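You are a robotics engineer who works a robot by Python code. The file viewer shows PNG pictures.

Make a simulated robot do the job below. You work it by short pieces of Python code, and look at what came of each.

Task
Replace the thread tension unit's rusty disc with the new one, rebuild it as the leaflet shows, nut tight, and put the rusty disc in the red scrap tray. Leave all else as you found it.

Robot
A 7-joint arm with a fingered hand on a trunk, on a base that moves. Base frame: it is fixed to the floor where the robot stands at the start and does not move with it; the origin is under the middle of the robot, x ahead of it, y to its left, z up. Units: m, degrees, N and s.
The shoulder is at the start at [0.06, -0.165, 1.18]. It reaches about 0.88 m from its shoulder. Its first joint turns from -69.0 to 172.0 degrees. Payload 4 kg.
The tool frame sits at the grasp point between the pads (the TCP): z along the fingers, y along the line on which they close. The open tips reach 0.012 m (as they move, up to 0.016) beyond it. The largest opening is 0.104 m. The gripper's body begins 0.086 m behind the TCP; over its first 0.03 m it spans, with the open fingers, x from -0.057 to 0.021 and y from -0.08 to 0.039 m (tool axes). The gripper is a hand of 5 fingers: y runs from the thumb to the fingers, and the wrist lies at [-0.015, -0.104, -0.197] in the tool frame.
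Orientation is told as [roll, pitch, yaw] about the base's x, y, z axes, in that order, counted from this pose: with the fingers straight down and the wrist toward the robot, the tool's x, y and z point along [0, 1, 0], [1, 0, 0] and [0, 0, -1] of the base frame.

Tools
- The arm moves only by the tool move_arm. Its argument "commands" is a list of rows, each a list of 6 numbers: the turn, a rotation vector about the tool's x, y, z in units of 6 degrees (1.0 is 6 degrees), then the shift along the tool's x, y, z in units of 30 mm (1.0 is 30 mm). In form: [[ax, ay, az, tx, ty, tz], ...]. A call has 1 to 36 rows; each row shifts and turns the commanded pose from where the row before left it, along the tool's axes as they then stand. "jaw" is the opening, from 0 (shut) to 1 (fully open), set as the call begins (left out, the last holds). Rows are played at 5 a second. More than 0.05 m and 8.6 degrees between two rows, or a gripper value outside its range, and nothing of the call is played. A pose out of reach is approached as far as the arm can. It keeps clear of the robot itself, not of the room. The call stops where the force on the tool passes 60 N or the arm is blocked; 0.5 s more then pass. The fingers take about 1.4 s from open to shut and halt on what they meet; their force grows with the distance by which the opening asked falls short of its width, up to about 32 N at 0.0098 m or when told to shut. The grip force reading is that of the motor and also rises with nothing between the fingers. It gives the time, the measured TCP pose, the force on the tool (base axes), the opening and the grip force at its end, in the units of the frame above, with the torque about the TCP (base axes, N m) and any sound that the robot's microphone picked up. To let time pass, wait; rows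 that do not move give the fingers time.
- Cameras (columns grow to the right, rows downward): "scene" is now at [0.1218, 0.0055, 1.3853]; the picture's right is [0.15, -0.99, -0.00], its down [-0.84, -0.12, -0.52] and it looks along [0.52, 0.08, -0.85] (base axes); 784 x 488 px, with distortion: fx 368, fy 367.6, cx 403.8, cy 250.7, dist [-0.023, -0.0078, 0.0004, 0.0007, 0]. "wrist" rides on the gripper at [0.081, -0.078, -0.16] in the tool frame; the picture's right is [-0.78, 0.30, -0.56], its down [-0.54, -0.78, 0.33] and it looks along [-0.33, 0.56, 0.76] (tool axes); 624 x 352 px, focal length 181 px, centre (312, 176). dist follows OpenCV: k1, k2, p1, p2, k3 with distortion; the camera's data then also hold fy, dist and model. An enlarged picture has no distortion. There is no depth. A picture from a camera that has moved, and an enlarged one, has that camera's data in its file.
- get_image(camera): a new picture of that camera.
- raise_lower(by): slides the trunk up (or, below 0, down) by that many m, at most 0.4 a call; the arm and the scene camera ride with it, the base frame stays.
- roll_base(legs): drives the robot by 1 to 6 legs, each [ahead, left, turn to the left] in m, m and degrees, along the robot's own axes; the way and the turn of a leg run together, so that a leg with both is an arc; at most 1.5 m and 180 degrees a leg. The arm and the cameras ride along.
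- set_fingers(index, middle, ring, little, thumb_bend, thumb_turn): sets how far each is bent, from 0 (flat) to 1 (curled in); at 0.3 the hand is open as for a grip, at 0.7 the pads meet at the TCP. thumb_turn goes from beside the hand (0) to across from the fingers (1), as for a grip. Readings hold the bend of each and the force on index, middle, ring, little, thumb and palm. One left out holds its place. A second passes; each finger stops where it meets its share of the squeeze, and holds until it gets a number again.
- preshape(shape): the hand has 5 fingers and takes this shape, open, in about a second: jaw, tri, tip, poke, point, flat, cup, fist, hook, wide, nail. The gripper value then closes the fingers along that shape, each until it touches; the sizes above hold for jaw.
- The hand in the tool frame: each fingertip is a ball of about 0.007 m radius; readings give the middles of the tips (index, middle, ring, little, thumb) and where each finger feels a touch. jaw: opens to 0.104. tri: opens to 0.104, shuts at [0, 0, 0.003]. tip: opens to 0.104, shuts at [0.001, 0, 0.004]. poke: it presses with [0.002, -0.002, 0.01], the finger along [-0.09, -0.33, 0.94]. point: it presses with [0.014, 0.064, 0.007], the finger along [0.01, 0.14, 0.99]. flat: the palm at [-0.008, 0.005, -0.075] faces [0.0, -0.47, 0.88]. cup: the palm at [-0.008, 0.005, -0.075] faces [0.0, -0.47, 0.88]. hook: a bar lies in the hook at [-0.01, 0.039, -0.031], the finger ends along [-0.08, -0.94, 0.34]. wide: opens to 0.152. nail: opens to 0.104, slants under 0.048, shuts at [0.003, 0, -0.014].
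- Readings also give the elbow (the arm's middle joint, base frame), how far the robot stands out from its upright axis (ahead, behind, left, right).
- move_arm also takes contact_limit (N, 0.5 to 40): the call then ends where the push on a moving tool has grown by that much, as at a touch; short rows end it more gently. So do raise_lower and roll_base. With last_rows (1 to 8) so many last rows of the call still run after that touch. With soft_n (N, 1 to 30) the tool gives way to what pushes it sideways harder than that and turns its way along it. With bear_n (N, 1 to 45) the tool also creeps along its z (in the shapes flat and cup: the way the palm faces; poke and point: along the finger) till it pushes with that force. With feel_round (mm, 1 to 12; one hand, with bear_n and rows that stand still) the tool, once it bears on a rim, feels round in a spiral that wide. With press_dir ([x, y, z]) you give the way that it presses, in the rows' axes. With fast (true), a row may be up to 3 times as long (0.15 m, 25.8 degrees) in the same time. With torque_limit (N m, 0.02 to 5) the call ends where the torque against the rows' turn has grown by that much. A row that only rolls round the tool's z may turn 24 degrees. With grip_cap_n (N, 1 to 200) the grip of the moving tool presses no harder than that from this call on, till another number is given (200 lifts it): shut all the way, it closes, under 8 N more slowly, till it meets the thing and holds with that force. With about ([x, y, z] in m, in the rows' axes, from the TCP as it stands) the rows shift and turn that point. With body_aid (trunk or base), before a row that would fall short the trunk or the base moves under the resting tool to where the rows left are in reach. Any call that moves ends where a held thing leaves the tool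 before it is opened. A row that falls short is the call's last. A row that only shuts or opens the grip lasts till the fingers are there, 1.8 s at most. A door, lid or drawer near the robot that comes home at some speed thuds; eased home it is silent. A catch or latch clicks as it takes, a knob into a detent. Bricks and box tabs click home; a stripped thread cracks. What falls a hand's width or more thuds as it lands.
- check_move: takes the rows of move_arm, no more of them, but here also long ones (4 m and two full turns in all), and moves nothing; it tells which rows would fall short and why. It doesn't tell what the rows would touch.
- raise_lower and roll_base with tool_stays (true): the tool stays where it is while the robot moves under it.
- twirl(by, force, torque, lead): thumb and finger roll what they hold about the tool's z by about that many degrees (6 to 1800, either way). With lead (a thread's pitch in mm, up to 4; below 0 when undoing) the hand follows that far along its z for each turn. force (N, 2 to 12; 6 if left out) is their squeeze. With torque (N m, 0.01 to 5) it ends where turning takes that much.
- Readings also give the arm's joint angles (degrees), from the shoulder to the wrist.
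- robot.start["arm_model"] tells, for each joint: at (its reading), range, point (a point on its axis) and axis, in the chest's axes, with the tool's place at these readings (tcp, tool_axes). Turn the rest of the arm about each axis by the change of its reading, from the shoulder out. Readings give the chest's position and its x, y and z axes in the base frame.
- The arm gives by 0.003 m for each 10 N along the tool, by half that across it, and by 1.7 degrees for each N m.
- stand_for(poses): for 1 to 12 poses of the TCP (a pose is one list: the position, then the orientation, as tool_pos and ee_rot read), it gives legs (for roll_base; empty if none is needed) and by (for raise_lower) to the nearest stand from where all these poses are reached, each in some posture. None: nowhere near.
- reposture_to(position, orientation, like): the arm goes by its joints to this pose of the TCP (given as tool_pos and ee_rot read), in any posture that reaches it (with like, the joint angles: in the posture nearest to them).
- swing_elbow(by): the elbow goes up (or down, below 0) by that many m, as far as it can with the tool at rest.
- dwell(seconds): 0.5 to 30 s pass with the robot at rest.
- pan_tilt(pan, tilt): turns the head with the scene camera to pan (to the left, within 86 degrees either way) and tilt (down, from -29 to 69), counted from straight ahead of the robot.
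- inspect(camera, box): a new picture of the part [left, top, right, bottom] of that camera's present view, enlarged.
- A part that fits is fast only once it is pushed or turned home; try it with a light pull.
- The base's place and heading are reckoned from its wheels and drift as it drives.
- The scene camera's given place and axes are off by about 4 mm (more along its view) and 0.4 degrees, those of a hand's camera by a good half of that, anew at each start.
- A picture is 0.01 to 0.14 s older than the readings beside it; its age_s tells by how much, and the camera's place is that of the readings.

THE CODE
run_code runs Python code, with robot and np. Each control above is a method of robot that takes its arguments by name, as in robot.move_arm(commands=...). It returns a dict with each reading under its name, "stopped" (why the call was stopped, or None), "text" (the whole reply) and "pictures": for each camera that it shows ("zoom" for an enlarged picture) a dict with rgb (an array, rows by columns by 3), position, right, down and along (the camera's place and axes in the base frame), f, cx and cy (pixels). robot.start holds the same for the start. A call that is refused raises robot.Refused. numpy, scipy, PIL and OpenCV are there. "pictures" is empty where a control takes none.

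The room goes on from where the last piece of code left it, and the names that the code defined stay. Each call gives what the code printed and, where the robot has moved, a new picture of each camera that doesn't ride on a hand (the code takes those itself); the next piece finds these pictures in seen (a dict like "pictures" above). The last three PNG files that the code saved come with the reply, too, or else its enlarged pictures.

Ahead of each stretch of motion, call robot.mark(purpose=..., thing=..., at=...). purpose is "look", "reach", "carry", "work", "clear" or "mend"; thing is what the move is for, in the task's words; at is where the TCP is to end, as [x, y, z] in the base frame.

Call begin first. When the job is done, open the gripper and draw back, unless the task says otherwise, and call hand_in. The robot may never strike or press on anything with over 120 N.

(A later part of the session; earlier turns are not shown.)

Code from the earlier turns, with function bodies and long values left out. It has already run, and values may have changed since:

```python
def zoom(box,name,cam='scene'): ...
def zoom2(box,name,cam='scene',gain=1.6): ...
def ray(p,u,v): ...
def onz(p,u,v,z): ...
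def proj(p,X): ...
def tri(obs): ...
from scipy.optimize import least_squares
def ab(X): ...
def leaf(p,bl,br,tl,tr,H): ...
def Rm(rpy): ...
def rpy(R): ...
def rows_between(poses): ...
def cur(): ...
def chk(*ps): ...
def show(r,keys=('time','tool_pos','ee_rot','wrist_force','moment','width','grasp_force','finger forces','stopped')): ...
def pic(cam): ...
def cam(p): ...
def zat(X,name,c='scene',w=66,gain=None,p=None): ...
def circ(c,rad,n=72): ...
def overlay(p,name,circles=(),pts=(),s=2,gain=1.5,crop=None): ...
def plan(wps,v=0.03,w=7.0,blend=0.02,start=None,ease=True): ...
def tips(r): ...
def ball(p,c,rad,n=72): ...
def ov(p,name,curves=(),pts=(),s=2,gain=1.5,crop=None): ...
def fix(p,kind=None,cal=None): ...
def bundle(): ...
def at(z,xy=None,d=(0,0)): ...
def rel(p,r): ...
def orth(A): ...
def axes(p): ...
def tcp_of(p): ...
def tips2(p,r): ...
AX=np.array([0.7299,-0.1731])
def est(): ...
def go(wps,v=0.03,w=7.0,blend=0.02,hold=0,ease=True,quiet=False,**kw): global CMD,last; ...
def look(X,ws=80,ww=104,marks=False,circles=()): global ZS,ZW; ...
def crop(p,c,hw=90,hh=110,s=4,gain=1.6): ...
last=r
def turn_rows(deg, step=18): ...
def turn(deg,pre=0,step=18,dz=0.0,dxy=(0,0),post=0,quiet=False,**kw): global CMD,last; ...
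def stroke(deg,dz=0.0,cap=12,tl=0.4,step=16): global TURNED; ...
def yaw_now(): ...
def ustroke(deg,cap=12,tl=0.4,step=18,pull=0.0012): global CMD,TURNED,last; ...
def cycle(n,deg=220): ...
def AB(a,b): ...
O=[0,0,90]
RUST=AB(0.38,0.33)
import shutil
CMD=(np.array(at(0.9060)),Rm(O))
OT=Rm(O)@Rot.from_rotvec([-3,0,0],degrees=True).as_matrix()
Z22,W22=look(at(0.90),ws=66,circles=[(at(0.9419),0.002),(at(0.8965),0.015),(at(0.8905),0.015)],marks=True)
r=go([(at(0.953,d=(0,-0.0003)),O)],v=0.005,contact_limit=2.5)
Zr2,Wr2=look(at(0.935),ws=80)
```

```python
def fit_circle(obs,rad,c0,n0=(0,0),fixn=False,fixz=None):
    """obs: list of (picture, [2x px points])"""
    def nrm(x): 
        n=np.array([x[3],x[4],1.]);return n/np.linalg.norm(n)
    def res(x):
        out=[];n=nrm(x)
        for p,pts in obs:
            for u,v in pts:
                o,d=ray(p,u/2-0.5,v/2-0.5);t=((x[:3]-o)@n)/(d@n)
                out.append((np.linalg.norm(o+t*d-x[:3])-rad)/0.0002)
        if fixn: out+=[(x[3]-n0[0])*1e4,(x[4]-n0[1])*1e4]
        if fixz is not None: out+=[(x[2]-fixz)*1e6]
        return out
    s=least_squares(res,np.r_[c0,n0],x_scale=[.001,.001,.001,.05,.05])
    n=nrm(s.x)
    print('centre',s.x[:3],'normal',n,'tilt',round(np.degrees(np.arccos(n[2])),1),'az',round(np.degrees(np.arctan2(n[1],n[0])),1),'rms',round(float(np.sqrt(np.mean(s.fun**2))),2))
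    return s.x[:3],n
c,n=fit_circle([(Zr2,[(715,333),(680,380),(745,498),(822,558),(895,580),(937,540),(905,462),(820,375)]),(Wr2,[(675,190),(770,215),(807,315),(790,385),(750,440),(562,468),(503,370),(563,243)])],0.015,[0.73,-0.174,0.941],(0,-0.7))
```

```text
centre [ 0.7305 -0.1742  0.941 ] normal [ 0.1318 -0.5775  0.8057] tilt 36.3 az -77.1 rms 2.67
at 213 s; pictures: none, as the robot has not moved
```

```python
robot.mark(purpose='mend',thing='rusty disc',at=at(0.920))
CMD=(np.array([0.7302,-0.1735,0.9530]),Rm([-0.13,-0.2,90.05]))
O2=[0,0,102]
r=go([(CMD[0],CMD[1])],jaw=0.042/0.104,hold=1,quiet=True)
r=go([(at(0.920,d=(0.0002,-0.0005)),O2)],v=0.007,w=3)
Zr3,Wr3=look(at(0.93),ws=80,marks=True,circles=[(at(0.9419),0.002),(at(0.8905),0.015)])
```

```text
time: 215.5; tool_pos: [0.7305, -0.173, 0.919]; ee_rot: [0.0, 0.0, 102.2]; wrist_force: [0.4, 0.9, -0.4]; moment: [-0.02, 0.03, 0.0]; width: 0.0416; grasp_force: 0.1; finger forces: [0.1, 0.0, 0.0, 0.0, 0.1, 0.0]; stopped: None
   cam tcp [ 0.7292 -0.174   0.9191]
cam tcp [ 0.7292 -0.174   0.9191] [  0.1087  -0.0183 102.1221]
at 216 s; pictures: scene, a.png, b.png
```

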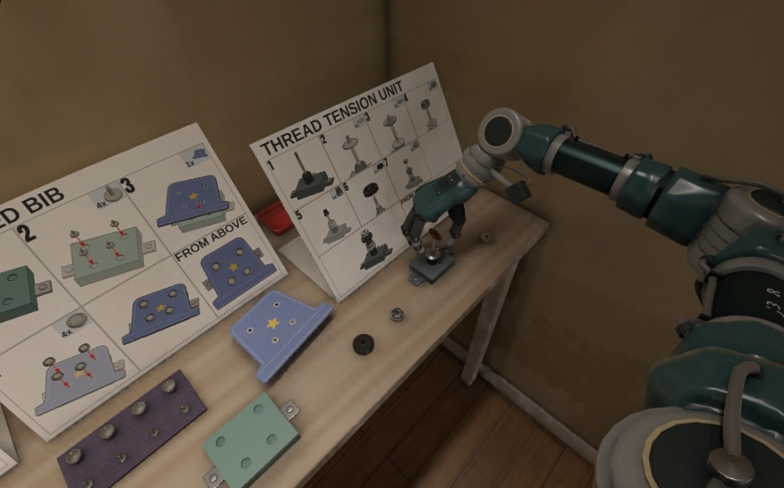

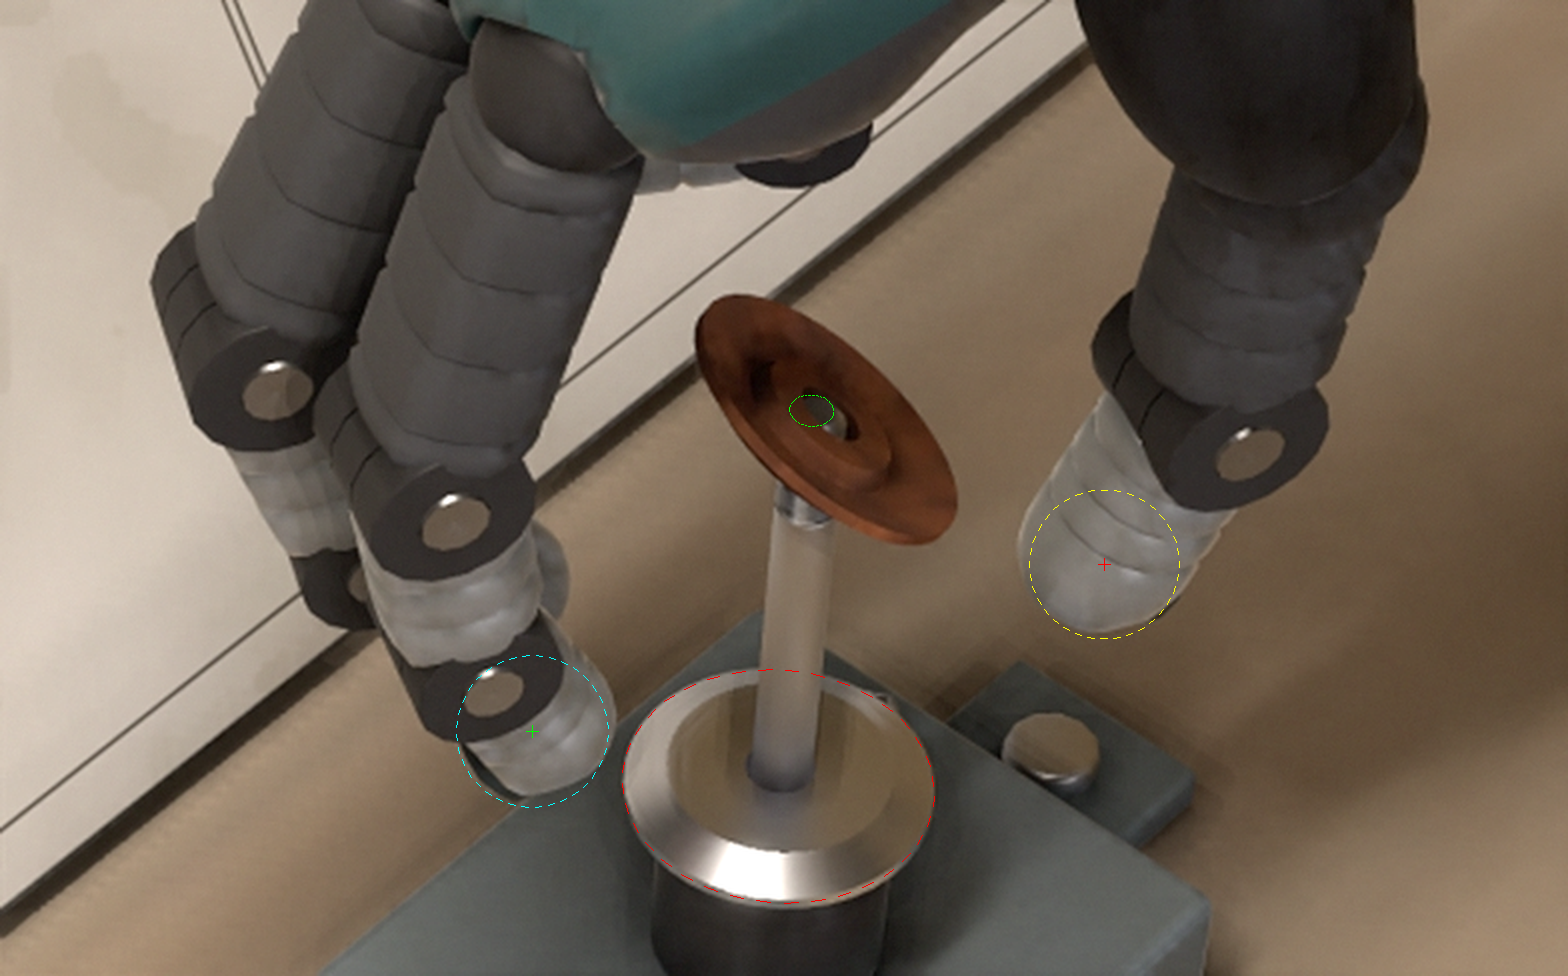

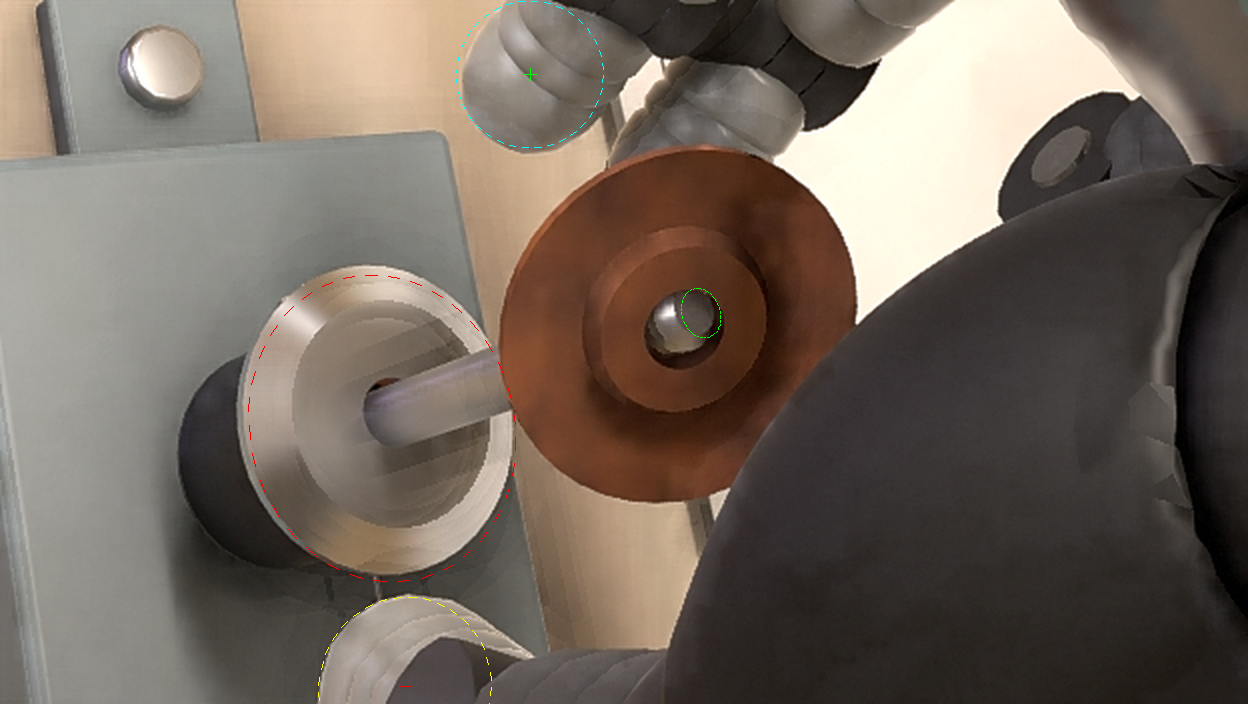

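```python
r=go([(CMD[0],CMD[1])],jaw=0.016/0.104,grip_cap_n=3,hold=3)
print(r['fingertips'],r.get('touch'))
Zr3,Wr3=look(at(0.93),ws=80)
shutil.copy('a.png','c.png')
r=go([(CMD[0]+[0,0,0.012],CMD[1])],v=0.0015,ease=False)
print(r['fingertips'],r.get('touch'))
Zr4,Wr4=look(at(0.935),ws=80)
```

```text
time: 217.3; tool_pos: [0.7305, -0.173, 0.9189]; ee_rot: [0.1, 0.0, 102.2]; wrist_force: [0.1, -0.3, 0.6]; moment: [-0.02, -0.03, 0.01]; width: 0.0174; grasp_force: 0.1; finger forces: [0.1, 0.1, 0.0, 0.0, 0.0, 0.0]; stopped: None
   cam tcp [ 0.7293 -0.1739  0.919 ]
[[0.0082, 0.0152, 0.0043], [-0.0084, 0.0147, 0.0038], [-0.0252, -0.007, -0.0559], [-0.0361, -0.0084, -0.0623], [0.0001, -0.0156, 0.0034]] None
cam tcp [ 0.7293 -0.1739  0.919 ] [  0.1355  -0.0066 102.1104]
time: 219.4; tool_pos: [0.7291, -0.1717, 0.9323]; ee_rot: [0.0, 0.0, 102.2]; wrist_force: [0.3, -0.3, -0.4]; moment: [0.0, 0.0, -0.01]; width: 0.0175; grasp_force: 0.1; finger forces: [0.1, 0.0, 0.0, 0.0, 0.1, 0.0]; stopped: None
   cam tcp [ 0.7302 -0.1749  0.931 ]
[[0.0082, 0.0152, 0.0043], [-0.0084, 0.0147, 0.0038], [-0.0252, -0.007, -0.0559], [-0.0361, -0.0084, -0.0623], [0.0004, -0.0164, 0.0031]] None
cam tcp [ 0.7302 -0.1749  0.931 ] [  0.0263  -0.0697 102.1961]
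at 219 s; pictures: scene, c.png, a.png, b.png
```

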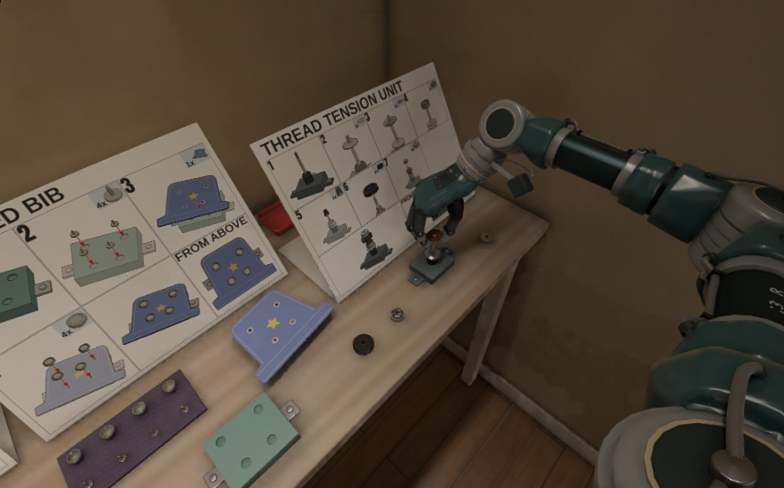

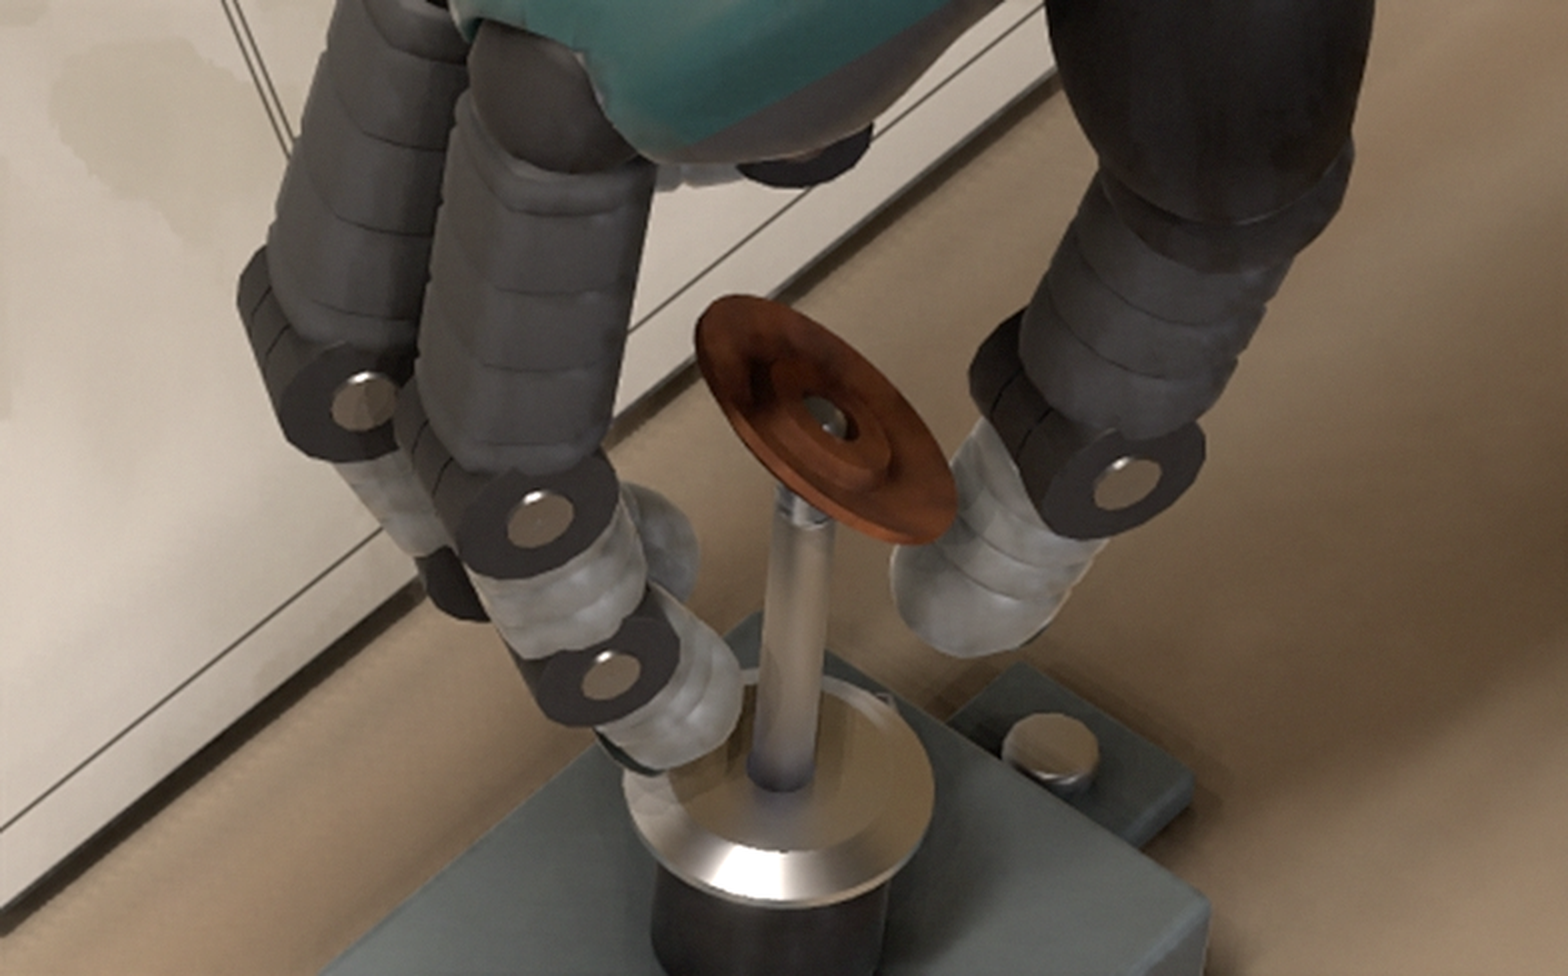

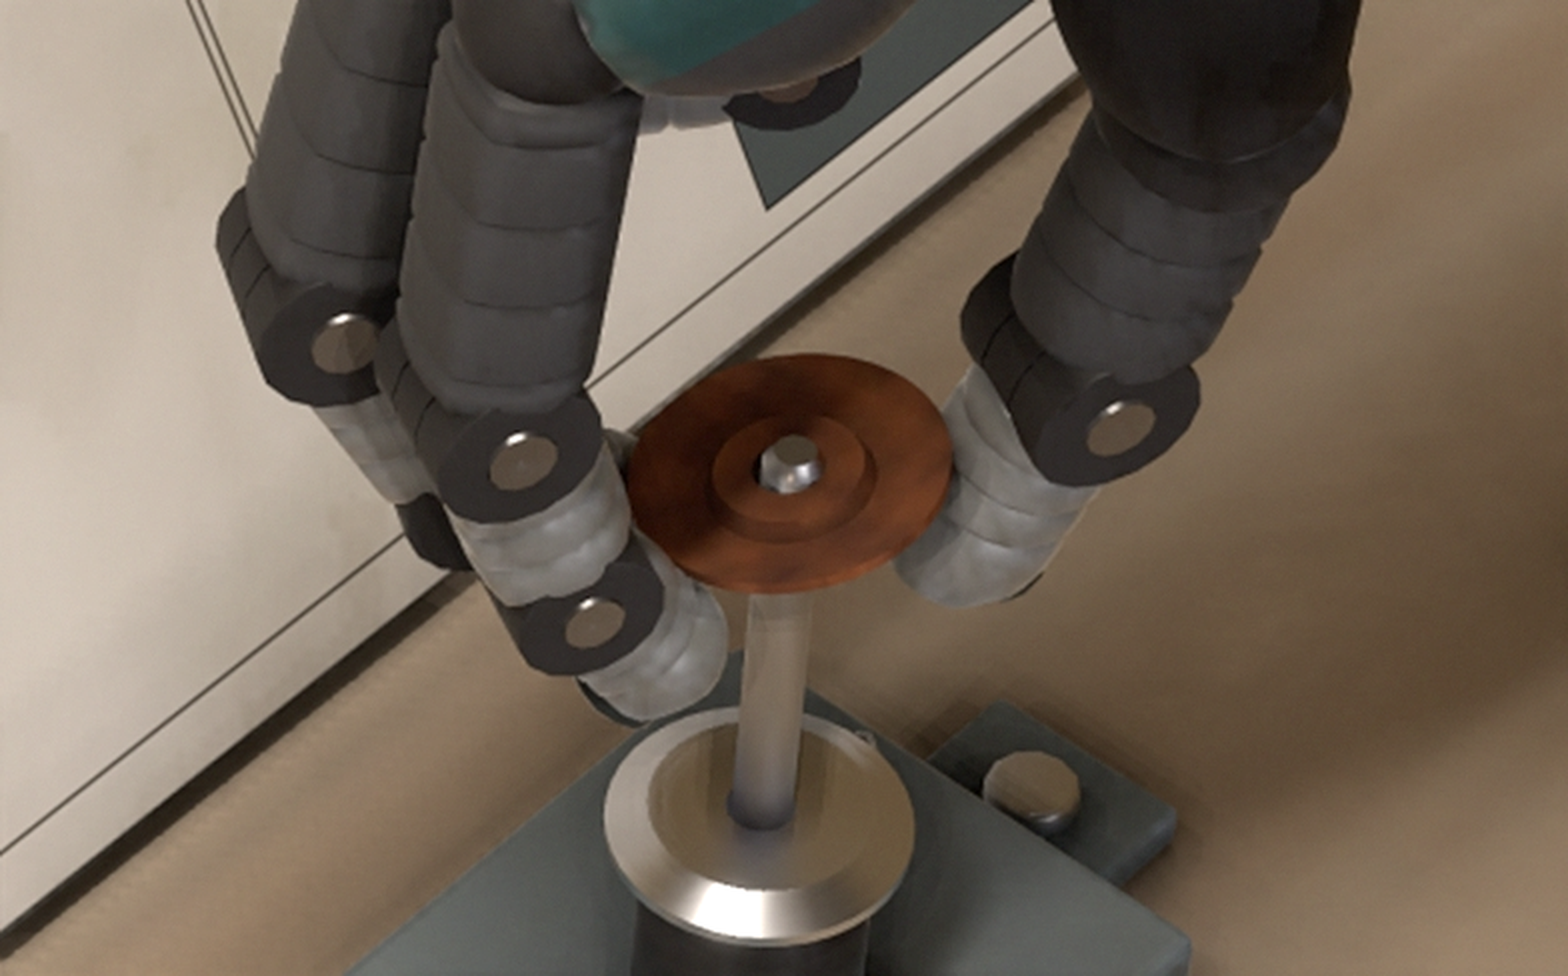

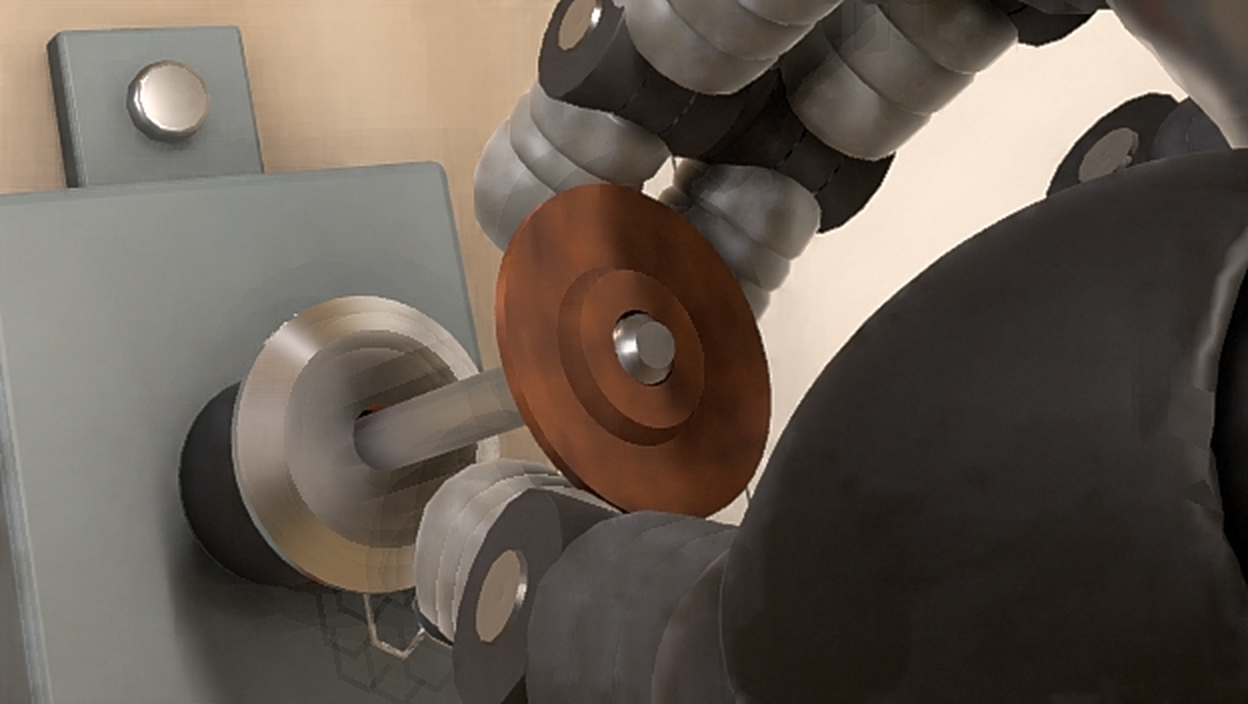

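```python
robot.mark(purpose='carry',thing='rusty disc',at=at(0.862,RUST))
r=go([(at(0.960,d=(0.0002,-0.0005)),O2)],v=0.004)
Zr5,Wr5=look(at(0.955),ws=80)
```

```text
time: 221.6; tool_pos: [0.73, -0.1736, 0.9609]; ee_rot: [0.0, 0.0, 102.2]; wrist_force: [-0.1, 1.1, 0.5]; moment: [0.03, 0.02, 0.02]; width: 0.0175; grasp_force: 0.1; finger forces: [0.2, 0.1, 0.1, 0.0, 0.2, 0.1]; stopped: None
   cam tcp [ 0.7297 -0.1726  0.9592]
cam tcp [ 0.7297 -0.1726  0.9592] [ -0.0113  -0.0057 102.3112]
at 222 s; pictures: scene, a.png, b.png
```

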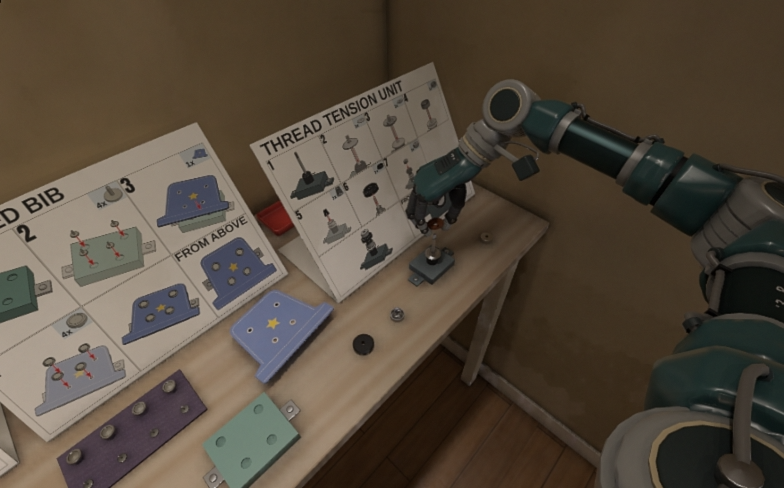

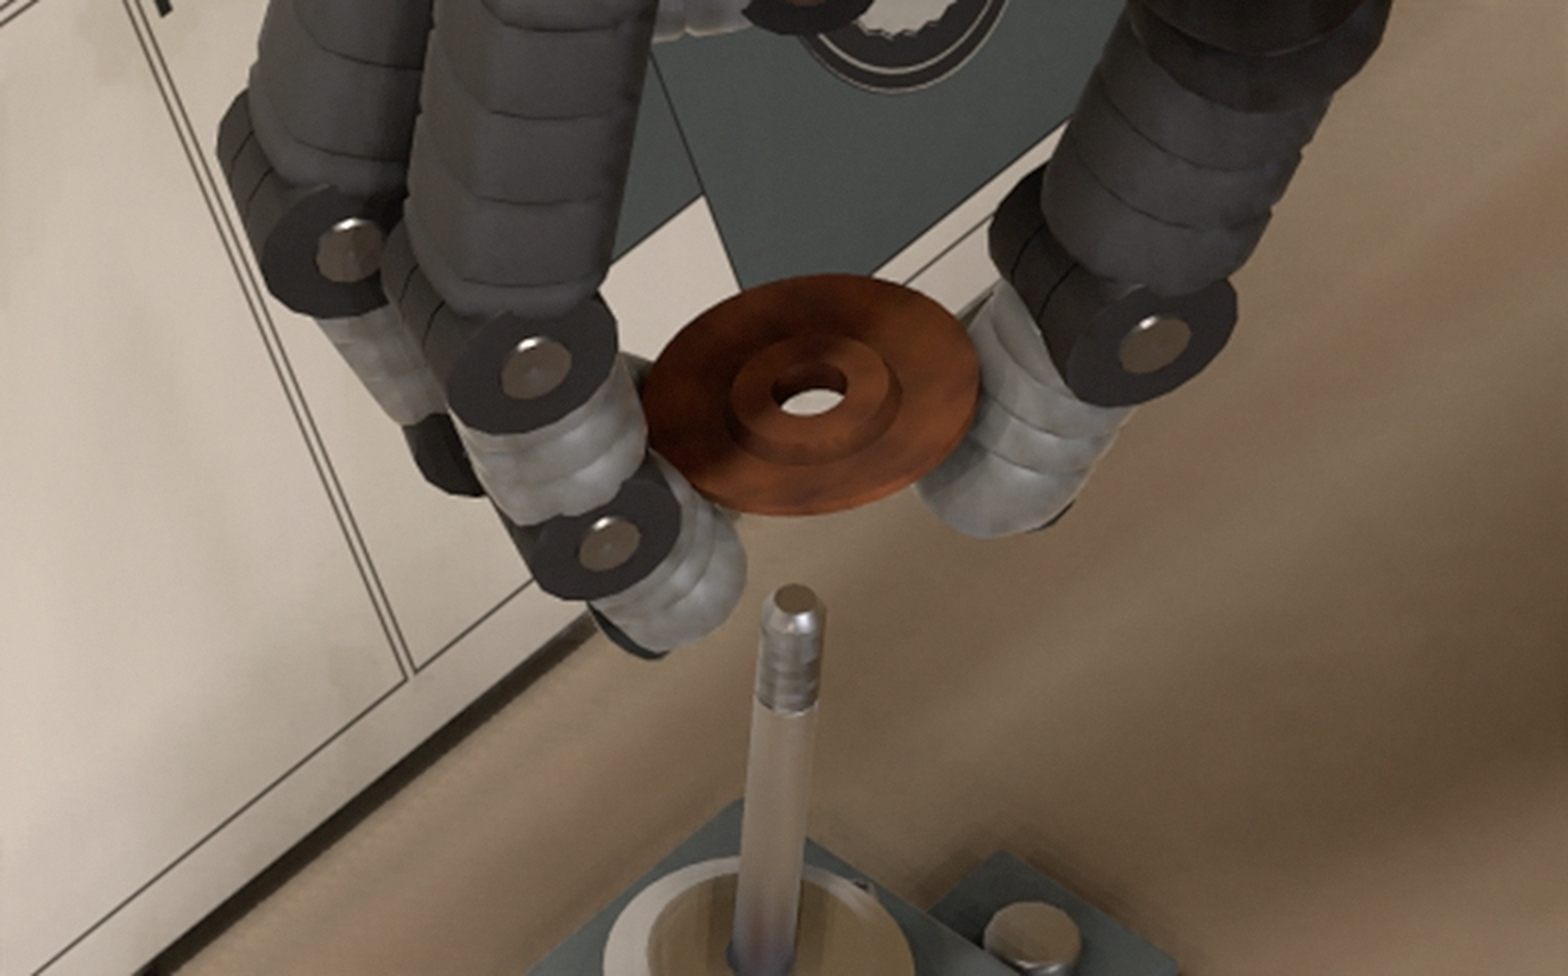

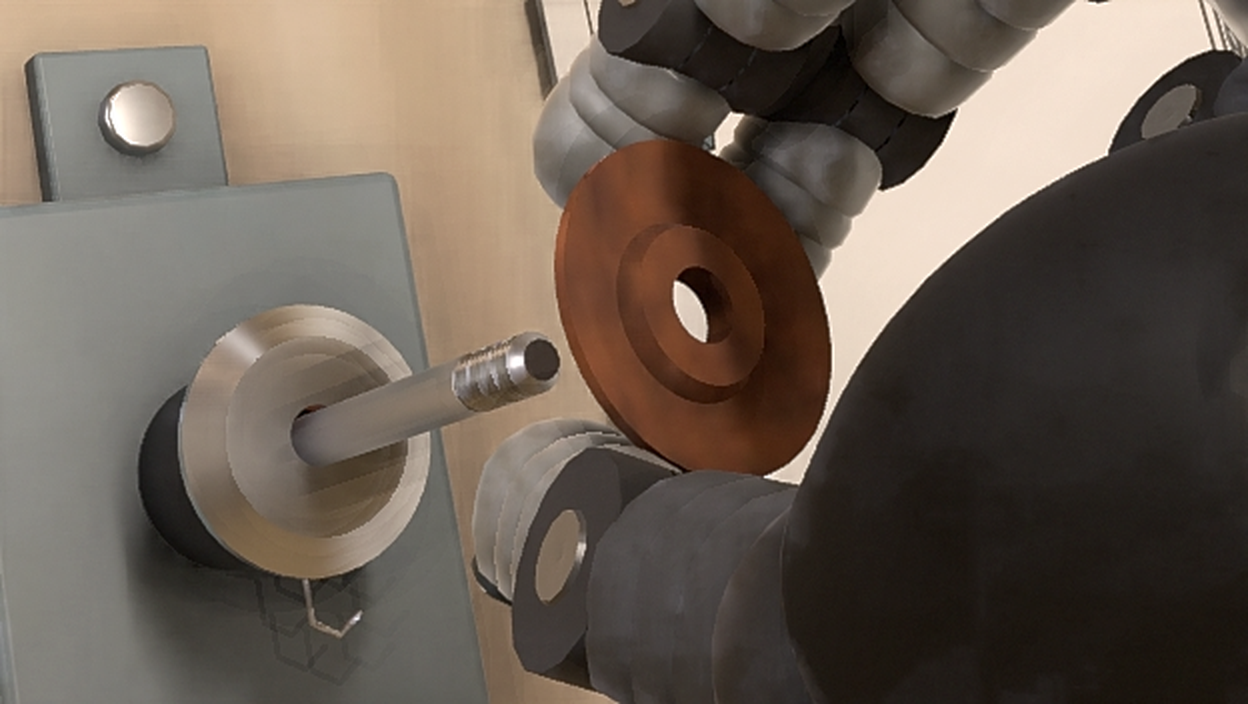

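```python
RUST=AB(0.38,0.325)
r=go([(at(0.961,AX*0.8+RUST*0.2),O2),(at(0.905,RUST),O2),(at(0.869,RUST),O2)],v=0.018,blend=0.03,quiet=True)
r=go([(at(0.858,RUST),O2)],v=0.002,ease=False,contact_limit=1.8)
Zr6,Wr6=look(at(0.865,RUST),ws=80)
```

```text
time: 227.5; tool_pos: [0.4998, -0.0111, 0.8626]; ee_rot: [0.1, 0.0, 102.2]; wrist_force: [-0.7, 0.1, 1.5]; moment: [-0.03, 0.0, 0.0]; width: 0.0173; grasp_force: 0.0; finger forces: [0.1, 0.0, 0.0, 0.1, 1.3, 0.0]; stopped: stopped in row 6: the force on the tool changed by as much as was asked; the commanded pose now lies on the row's line, as far along as the tool got
   cam tcp [ 0.4987 -0.0114  0.8613]
cam tcp [ 0.4987 -0.0114  0.8613] [ -0.0063   0.0427 102.1716]
at 228 s; pictures: scene, a.png, b.png
```

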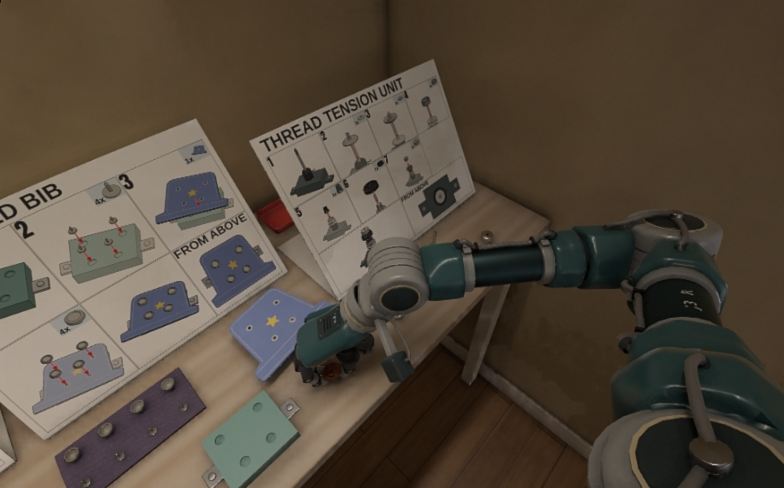

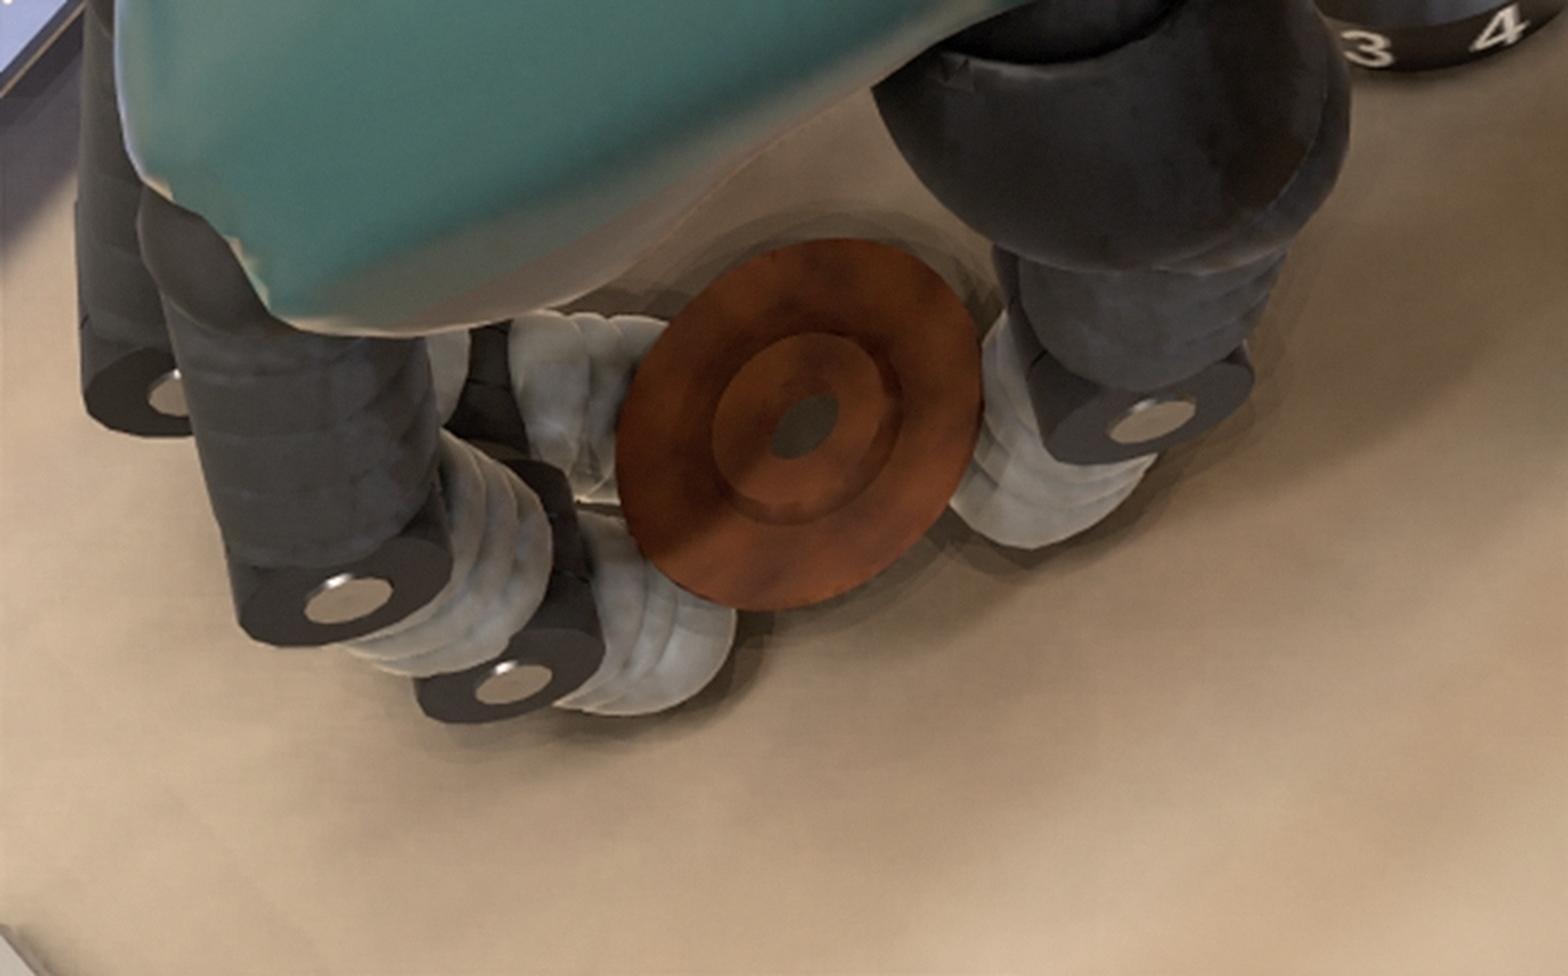

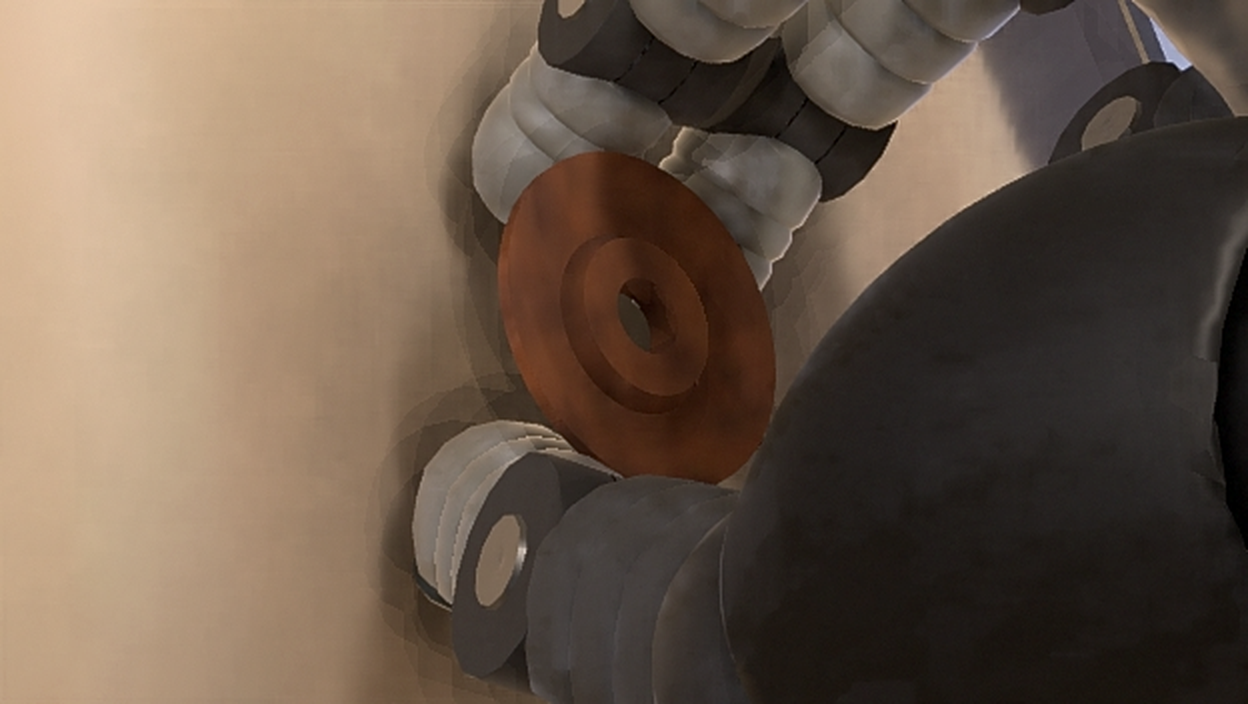

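```python
CMD=(np.array([*RUST,0.8618]),Rm(O2))
robot.mark(purpose='clear',thing='rusty disc',at=at(0.93,RUST))
r=go([(at(0.8625,RUST),O2)],jaw=0.040/0.104,hold=3,quiet=True)
Zr7,Wr7=look(at(0.855,RUST),ws=80)
shutil.copy('b.png','c.png')
robot.mark(purpose='look',thing='new disc',at=at(0.8625,RUST))
r=robot.pan_tilt(pan=42,tilt=62);last=r
S5=pic('scene');print(cam(S5))
ZN=fix(zat([0.245,0.236,0.868],'a.png',w=90))
```

```text
cam tcp [ 0.4993 -0.0125  0.8626] [  0.0595  -0.0143 102.1261]
{'position': array([ 0.2154, -0.0639,  1.3847]), 'right': array([ 0.9363, -0.3513, -0.0032]), 'down': array([-0.3118, -0.8267, -0.4684]), 'along': array([ 0.1619,  0.4396, -0.8835]), 'f': 368.0, 'cx': 403.8, 'cy': 250.7, 'fy': 367.6, 'dist': array([-0.023 , -0.0078,  0.0004,  0.0007,  0.    ]), 'model': 'radial', 'age_s': 0.035}
at 231 s; pictures: scene, b.png, c.png, a.png
```

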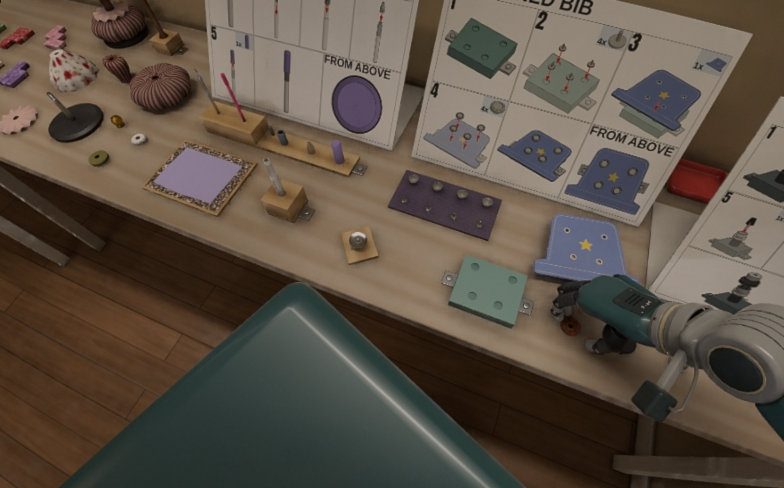

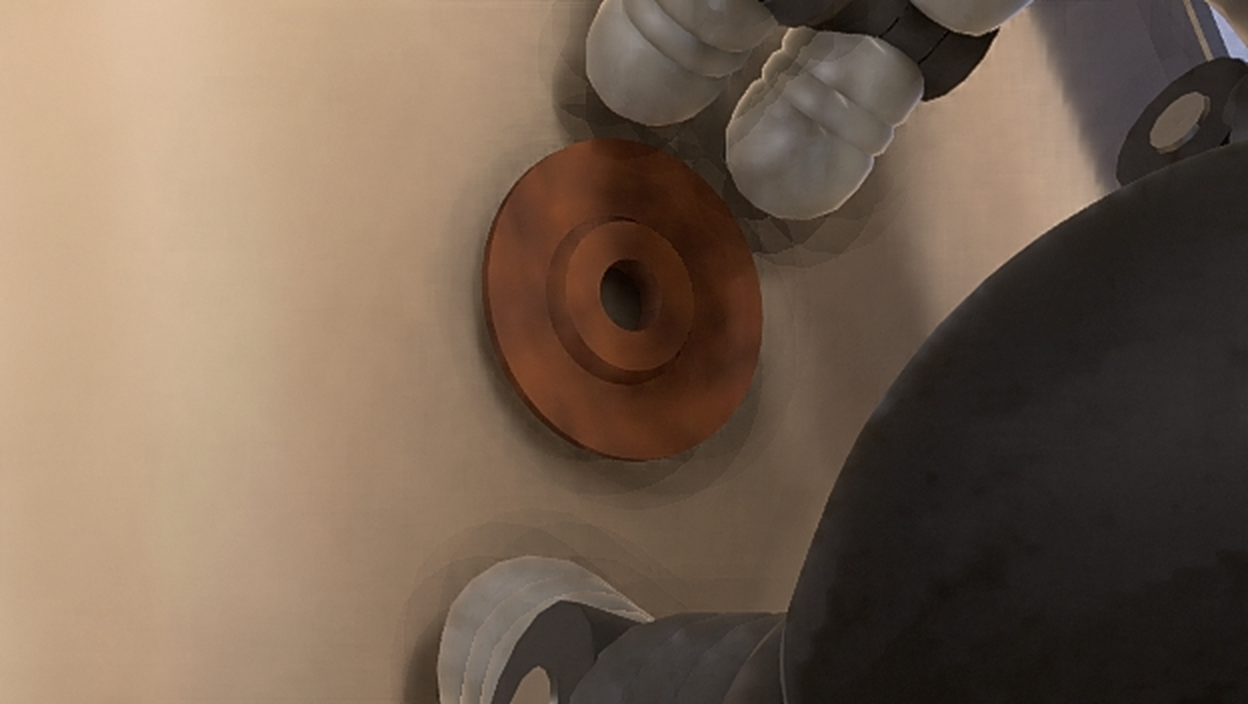

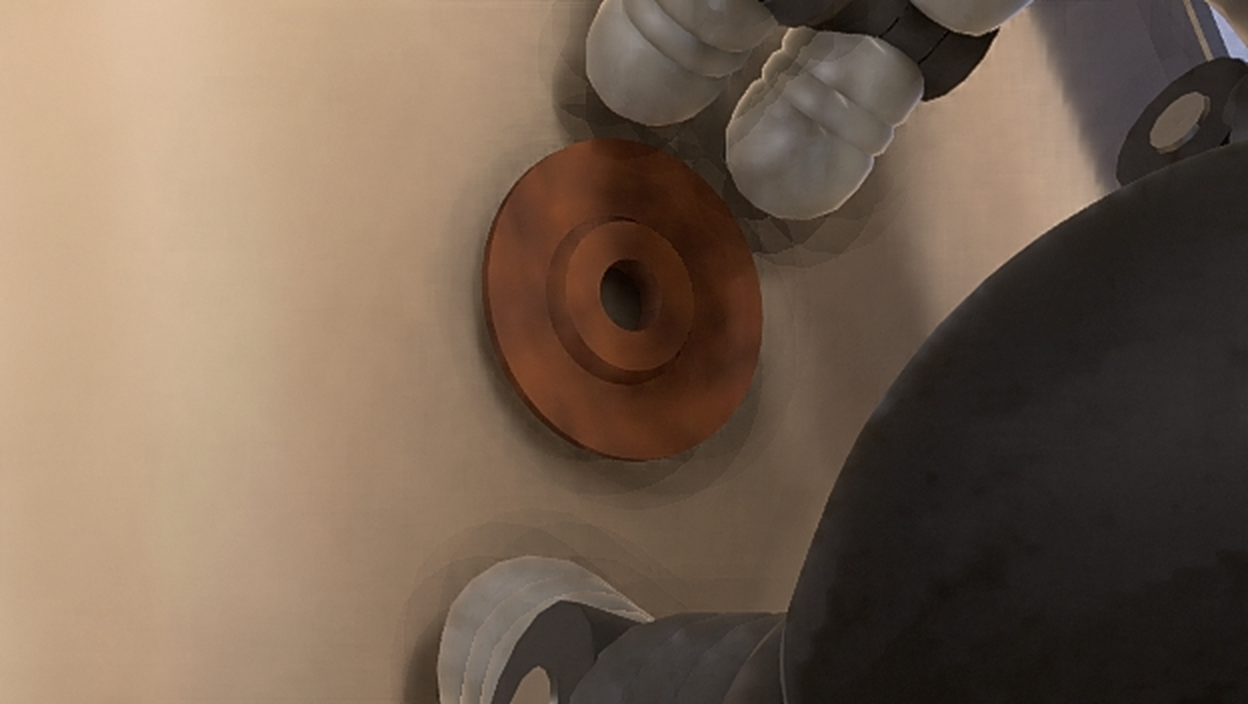

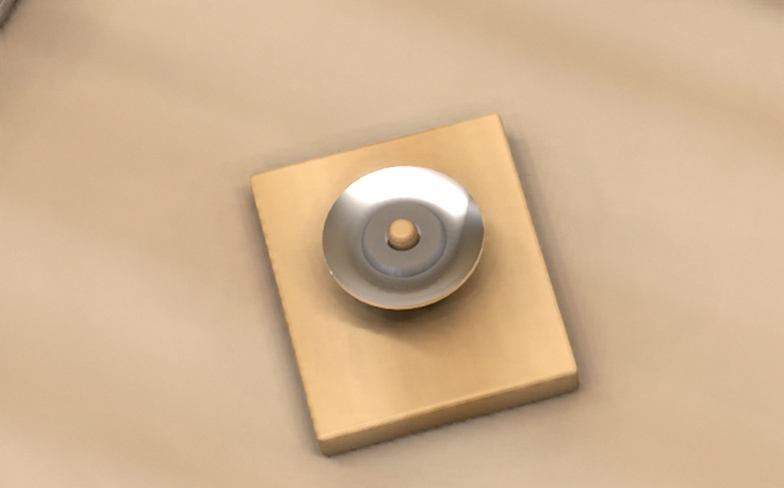

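```python
RUST2=onz(Wr7,630/2-.5,295/2-.5,0.8565)[:2];print('rusty',RUST2,onz(fix(S5),570,326,0.856))
pts=[(322,243),(345,188),(402,165),(460,183),(485,232),(462,284),(402,307),(345,290)]
c,n=fit_circle([(ZN,[(2*u+1,2*v+1) for u,v in pts])],0.015,[0.245,0.236,0.87],fixn=True)
cs=[onz(ZN,u,v,0.857) for u,v in [(251,176),(498,114),(577,373),(320,441)]]
print(np.mean(cs,0),[np.linalg.norm(cs[i]-cs[i-1]) for i in range(4)])
print(onz(ZN,579,389,0.851),onz(ZN,324,457,0.851),cs[2],cs[3])
for z in [0.868,0.871,0.874]: print(onz(ZN,403,236,z))
NEW=onz(ZN,403,236,0.871)[:2]
O3=[0,0,165]
poses=plan([(at(0.91,RUST),O2),(at(0.945,(RUST+NEW)/2),[0,0,135]),(at(0.94,NEW),O3),(at(0.905,NEW),O3)],v=0.028,blend=0.03)
print(len(poses),robot.check_move(commands=rows_between(poses)+[[0,0,0,0,0,1.3]])['text'])
```

```text
rusty [ 0.4975 -0.0076] [ 0.4976 -0.0039  0.856 ]
centre [0.2461 0.2324 0.8773] normal [ 0. -0.  1.] tilt 0.0 az -51.1 rms 0.55
[0.2465 0.2359 0.857 ] [np.float64(0.059232917684868346), np.float64(0.04889833523303908), np.float64(0.059153271150998346), np.float64(0.04885895045289422)]
[0.269  0.2045 0.851 ] [0.2202 0.2075 0.851 ] [0.2691 0.2048 0.857 ] [0.2204 0.2079 0.857 ]
[0.2467 0.2377 0.868 ]
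[0.2465 0.2359 0.871 ]
[0.2463 0.2342 0.874 ]
19 every row is in reach
fingertips at the last pose, as now bent (base frame): [[0.217, 0.234, 0.862], [0.222, 0.251, 0.862], [0.258, 0.258, 0.922], [0.263, 0.268, 0.928], [0.273, 0.228, 0.863]]
at 231 s; pictures: scene
```

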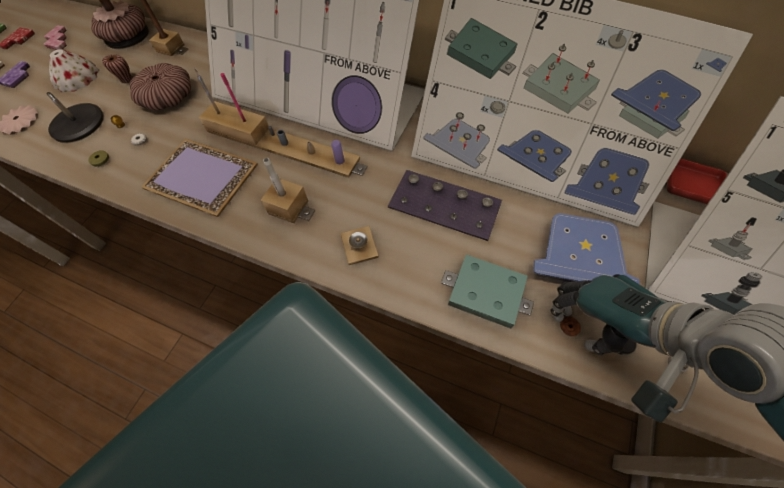

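```python
robot.mark(purpose='reach',thing='new disc',at=at(0.868,NEW))
r=go([(at(0.91,RUST),O2),(at(0.945,(RUST+NEW)/2),[0,0,135]),(at(0.94,NEW),O3),(at(0.900,NEW),O3)],v=0.028,blend=0.03,jaw=0.042/0.104)
print(r['joint angles'],r['elbow'])
Zn1,Wn1=look(at(0.875,NEW),ws=90,marks=True,circles=[(at(0.871,NEW),0.015)])
```

```text
time: 234.9; tool_pos: [0.2451, 0.2364, 0.8999]; ee_rot: [0.1, 0.3, 165.3]; wrist_force: [-0.4, -0.5, -0.6]; moment: [0.02, 0.02, 0.01]; width: 0.043; grasp_force: 0.1; finger forces: [0.1, 0.1, 0.0, 0.0, 0.0, 0.0]; stopped: None
   cam tcp [0.2451 0.2361 0.899 ]
[73.6, -10.2, -90.1, 88.5, 98.6, -64.6, -44.5] [0.519, -0.0456, 1.0892]
cam tcp [0.2451 0.2361 0.899 ] [  0.0635   0.2492 165.1635]
at 235 s; pictures: scene, a.png, b.png
```

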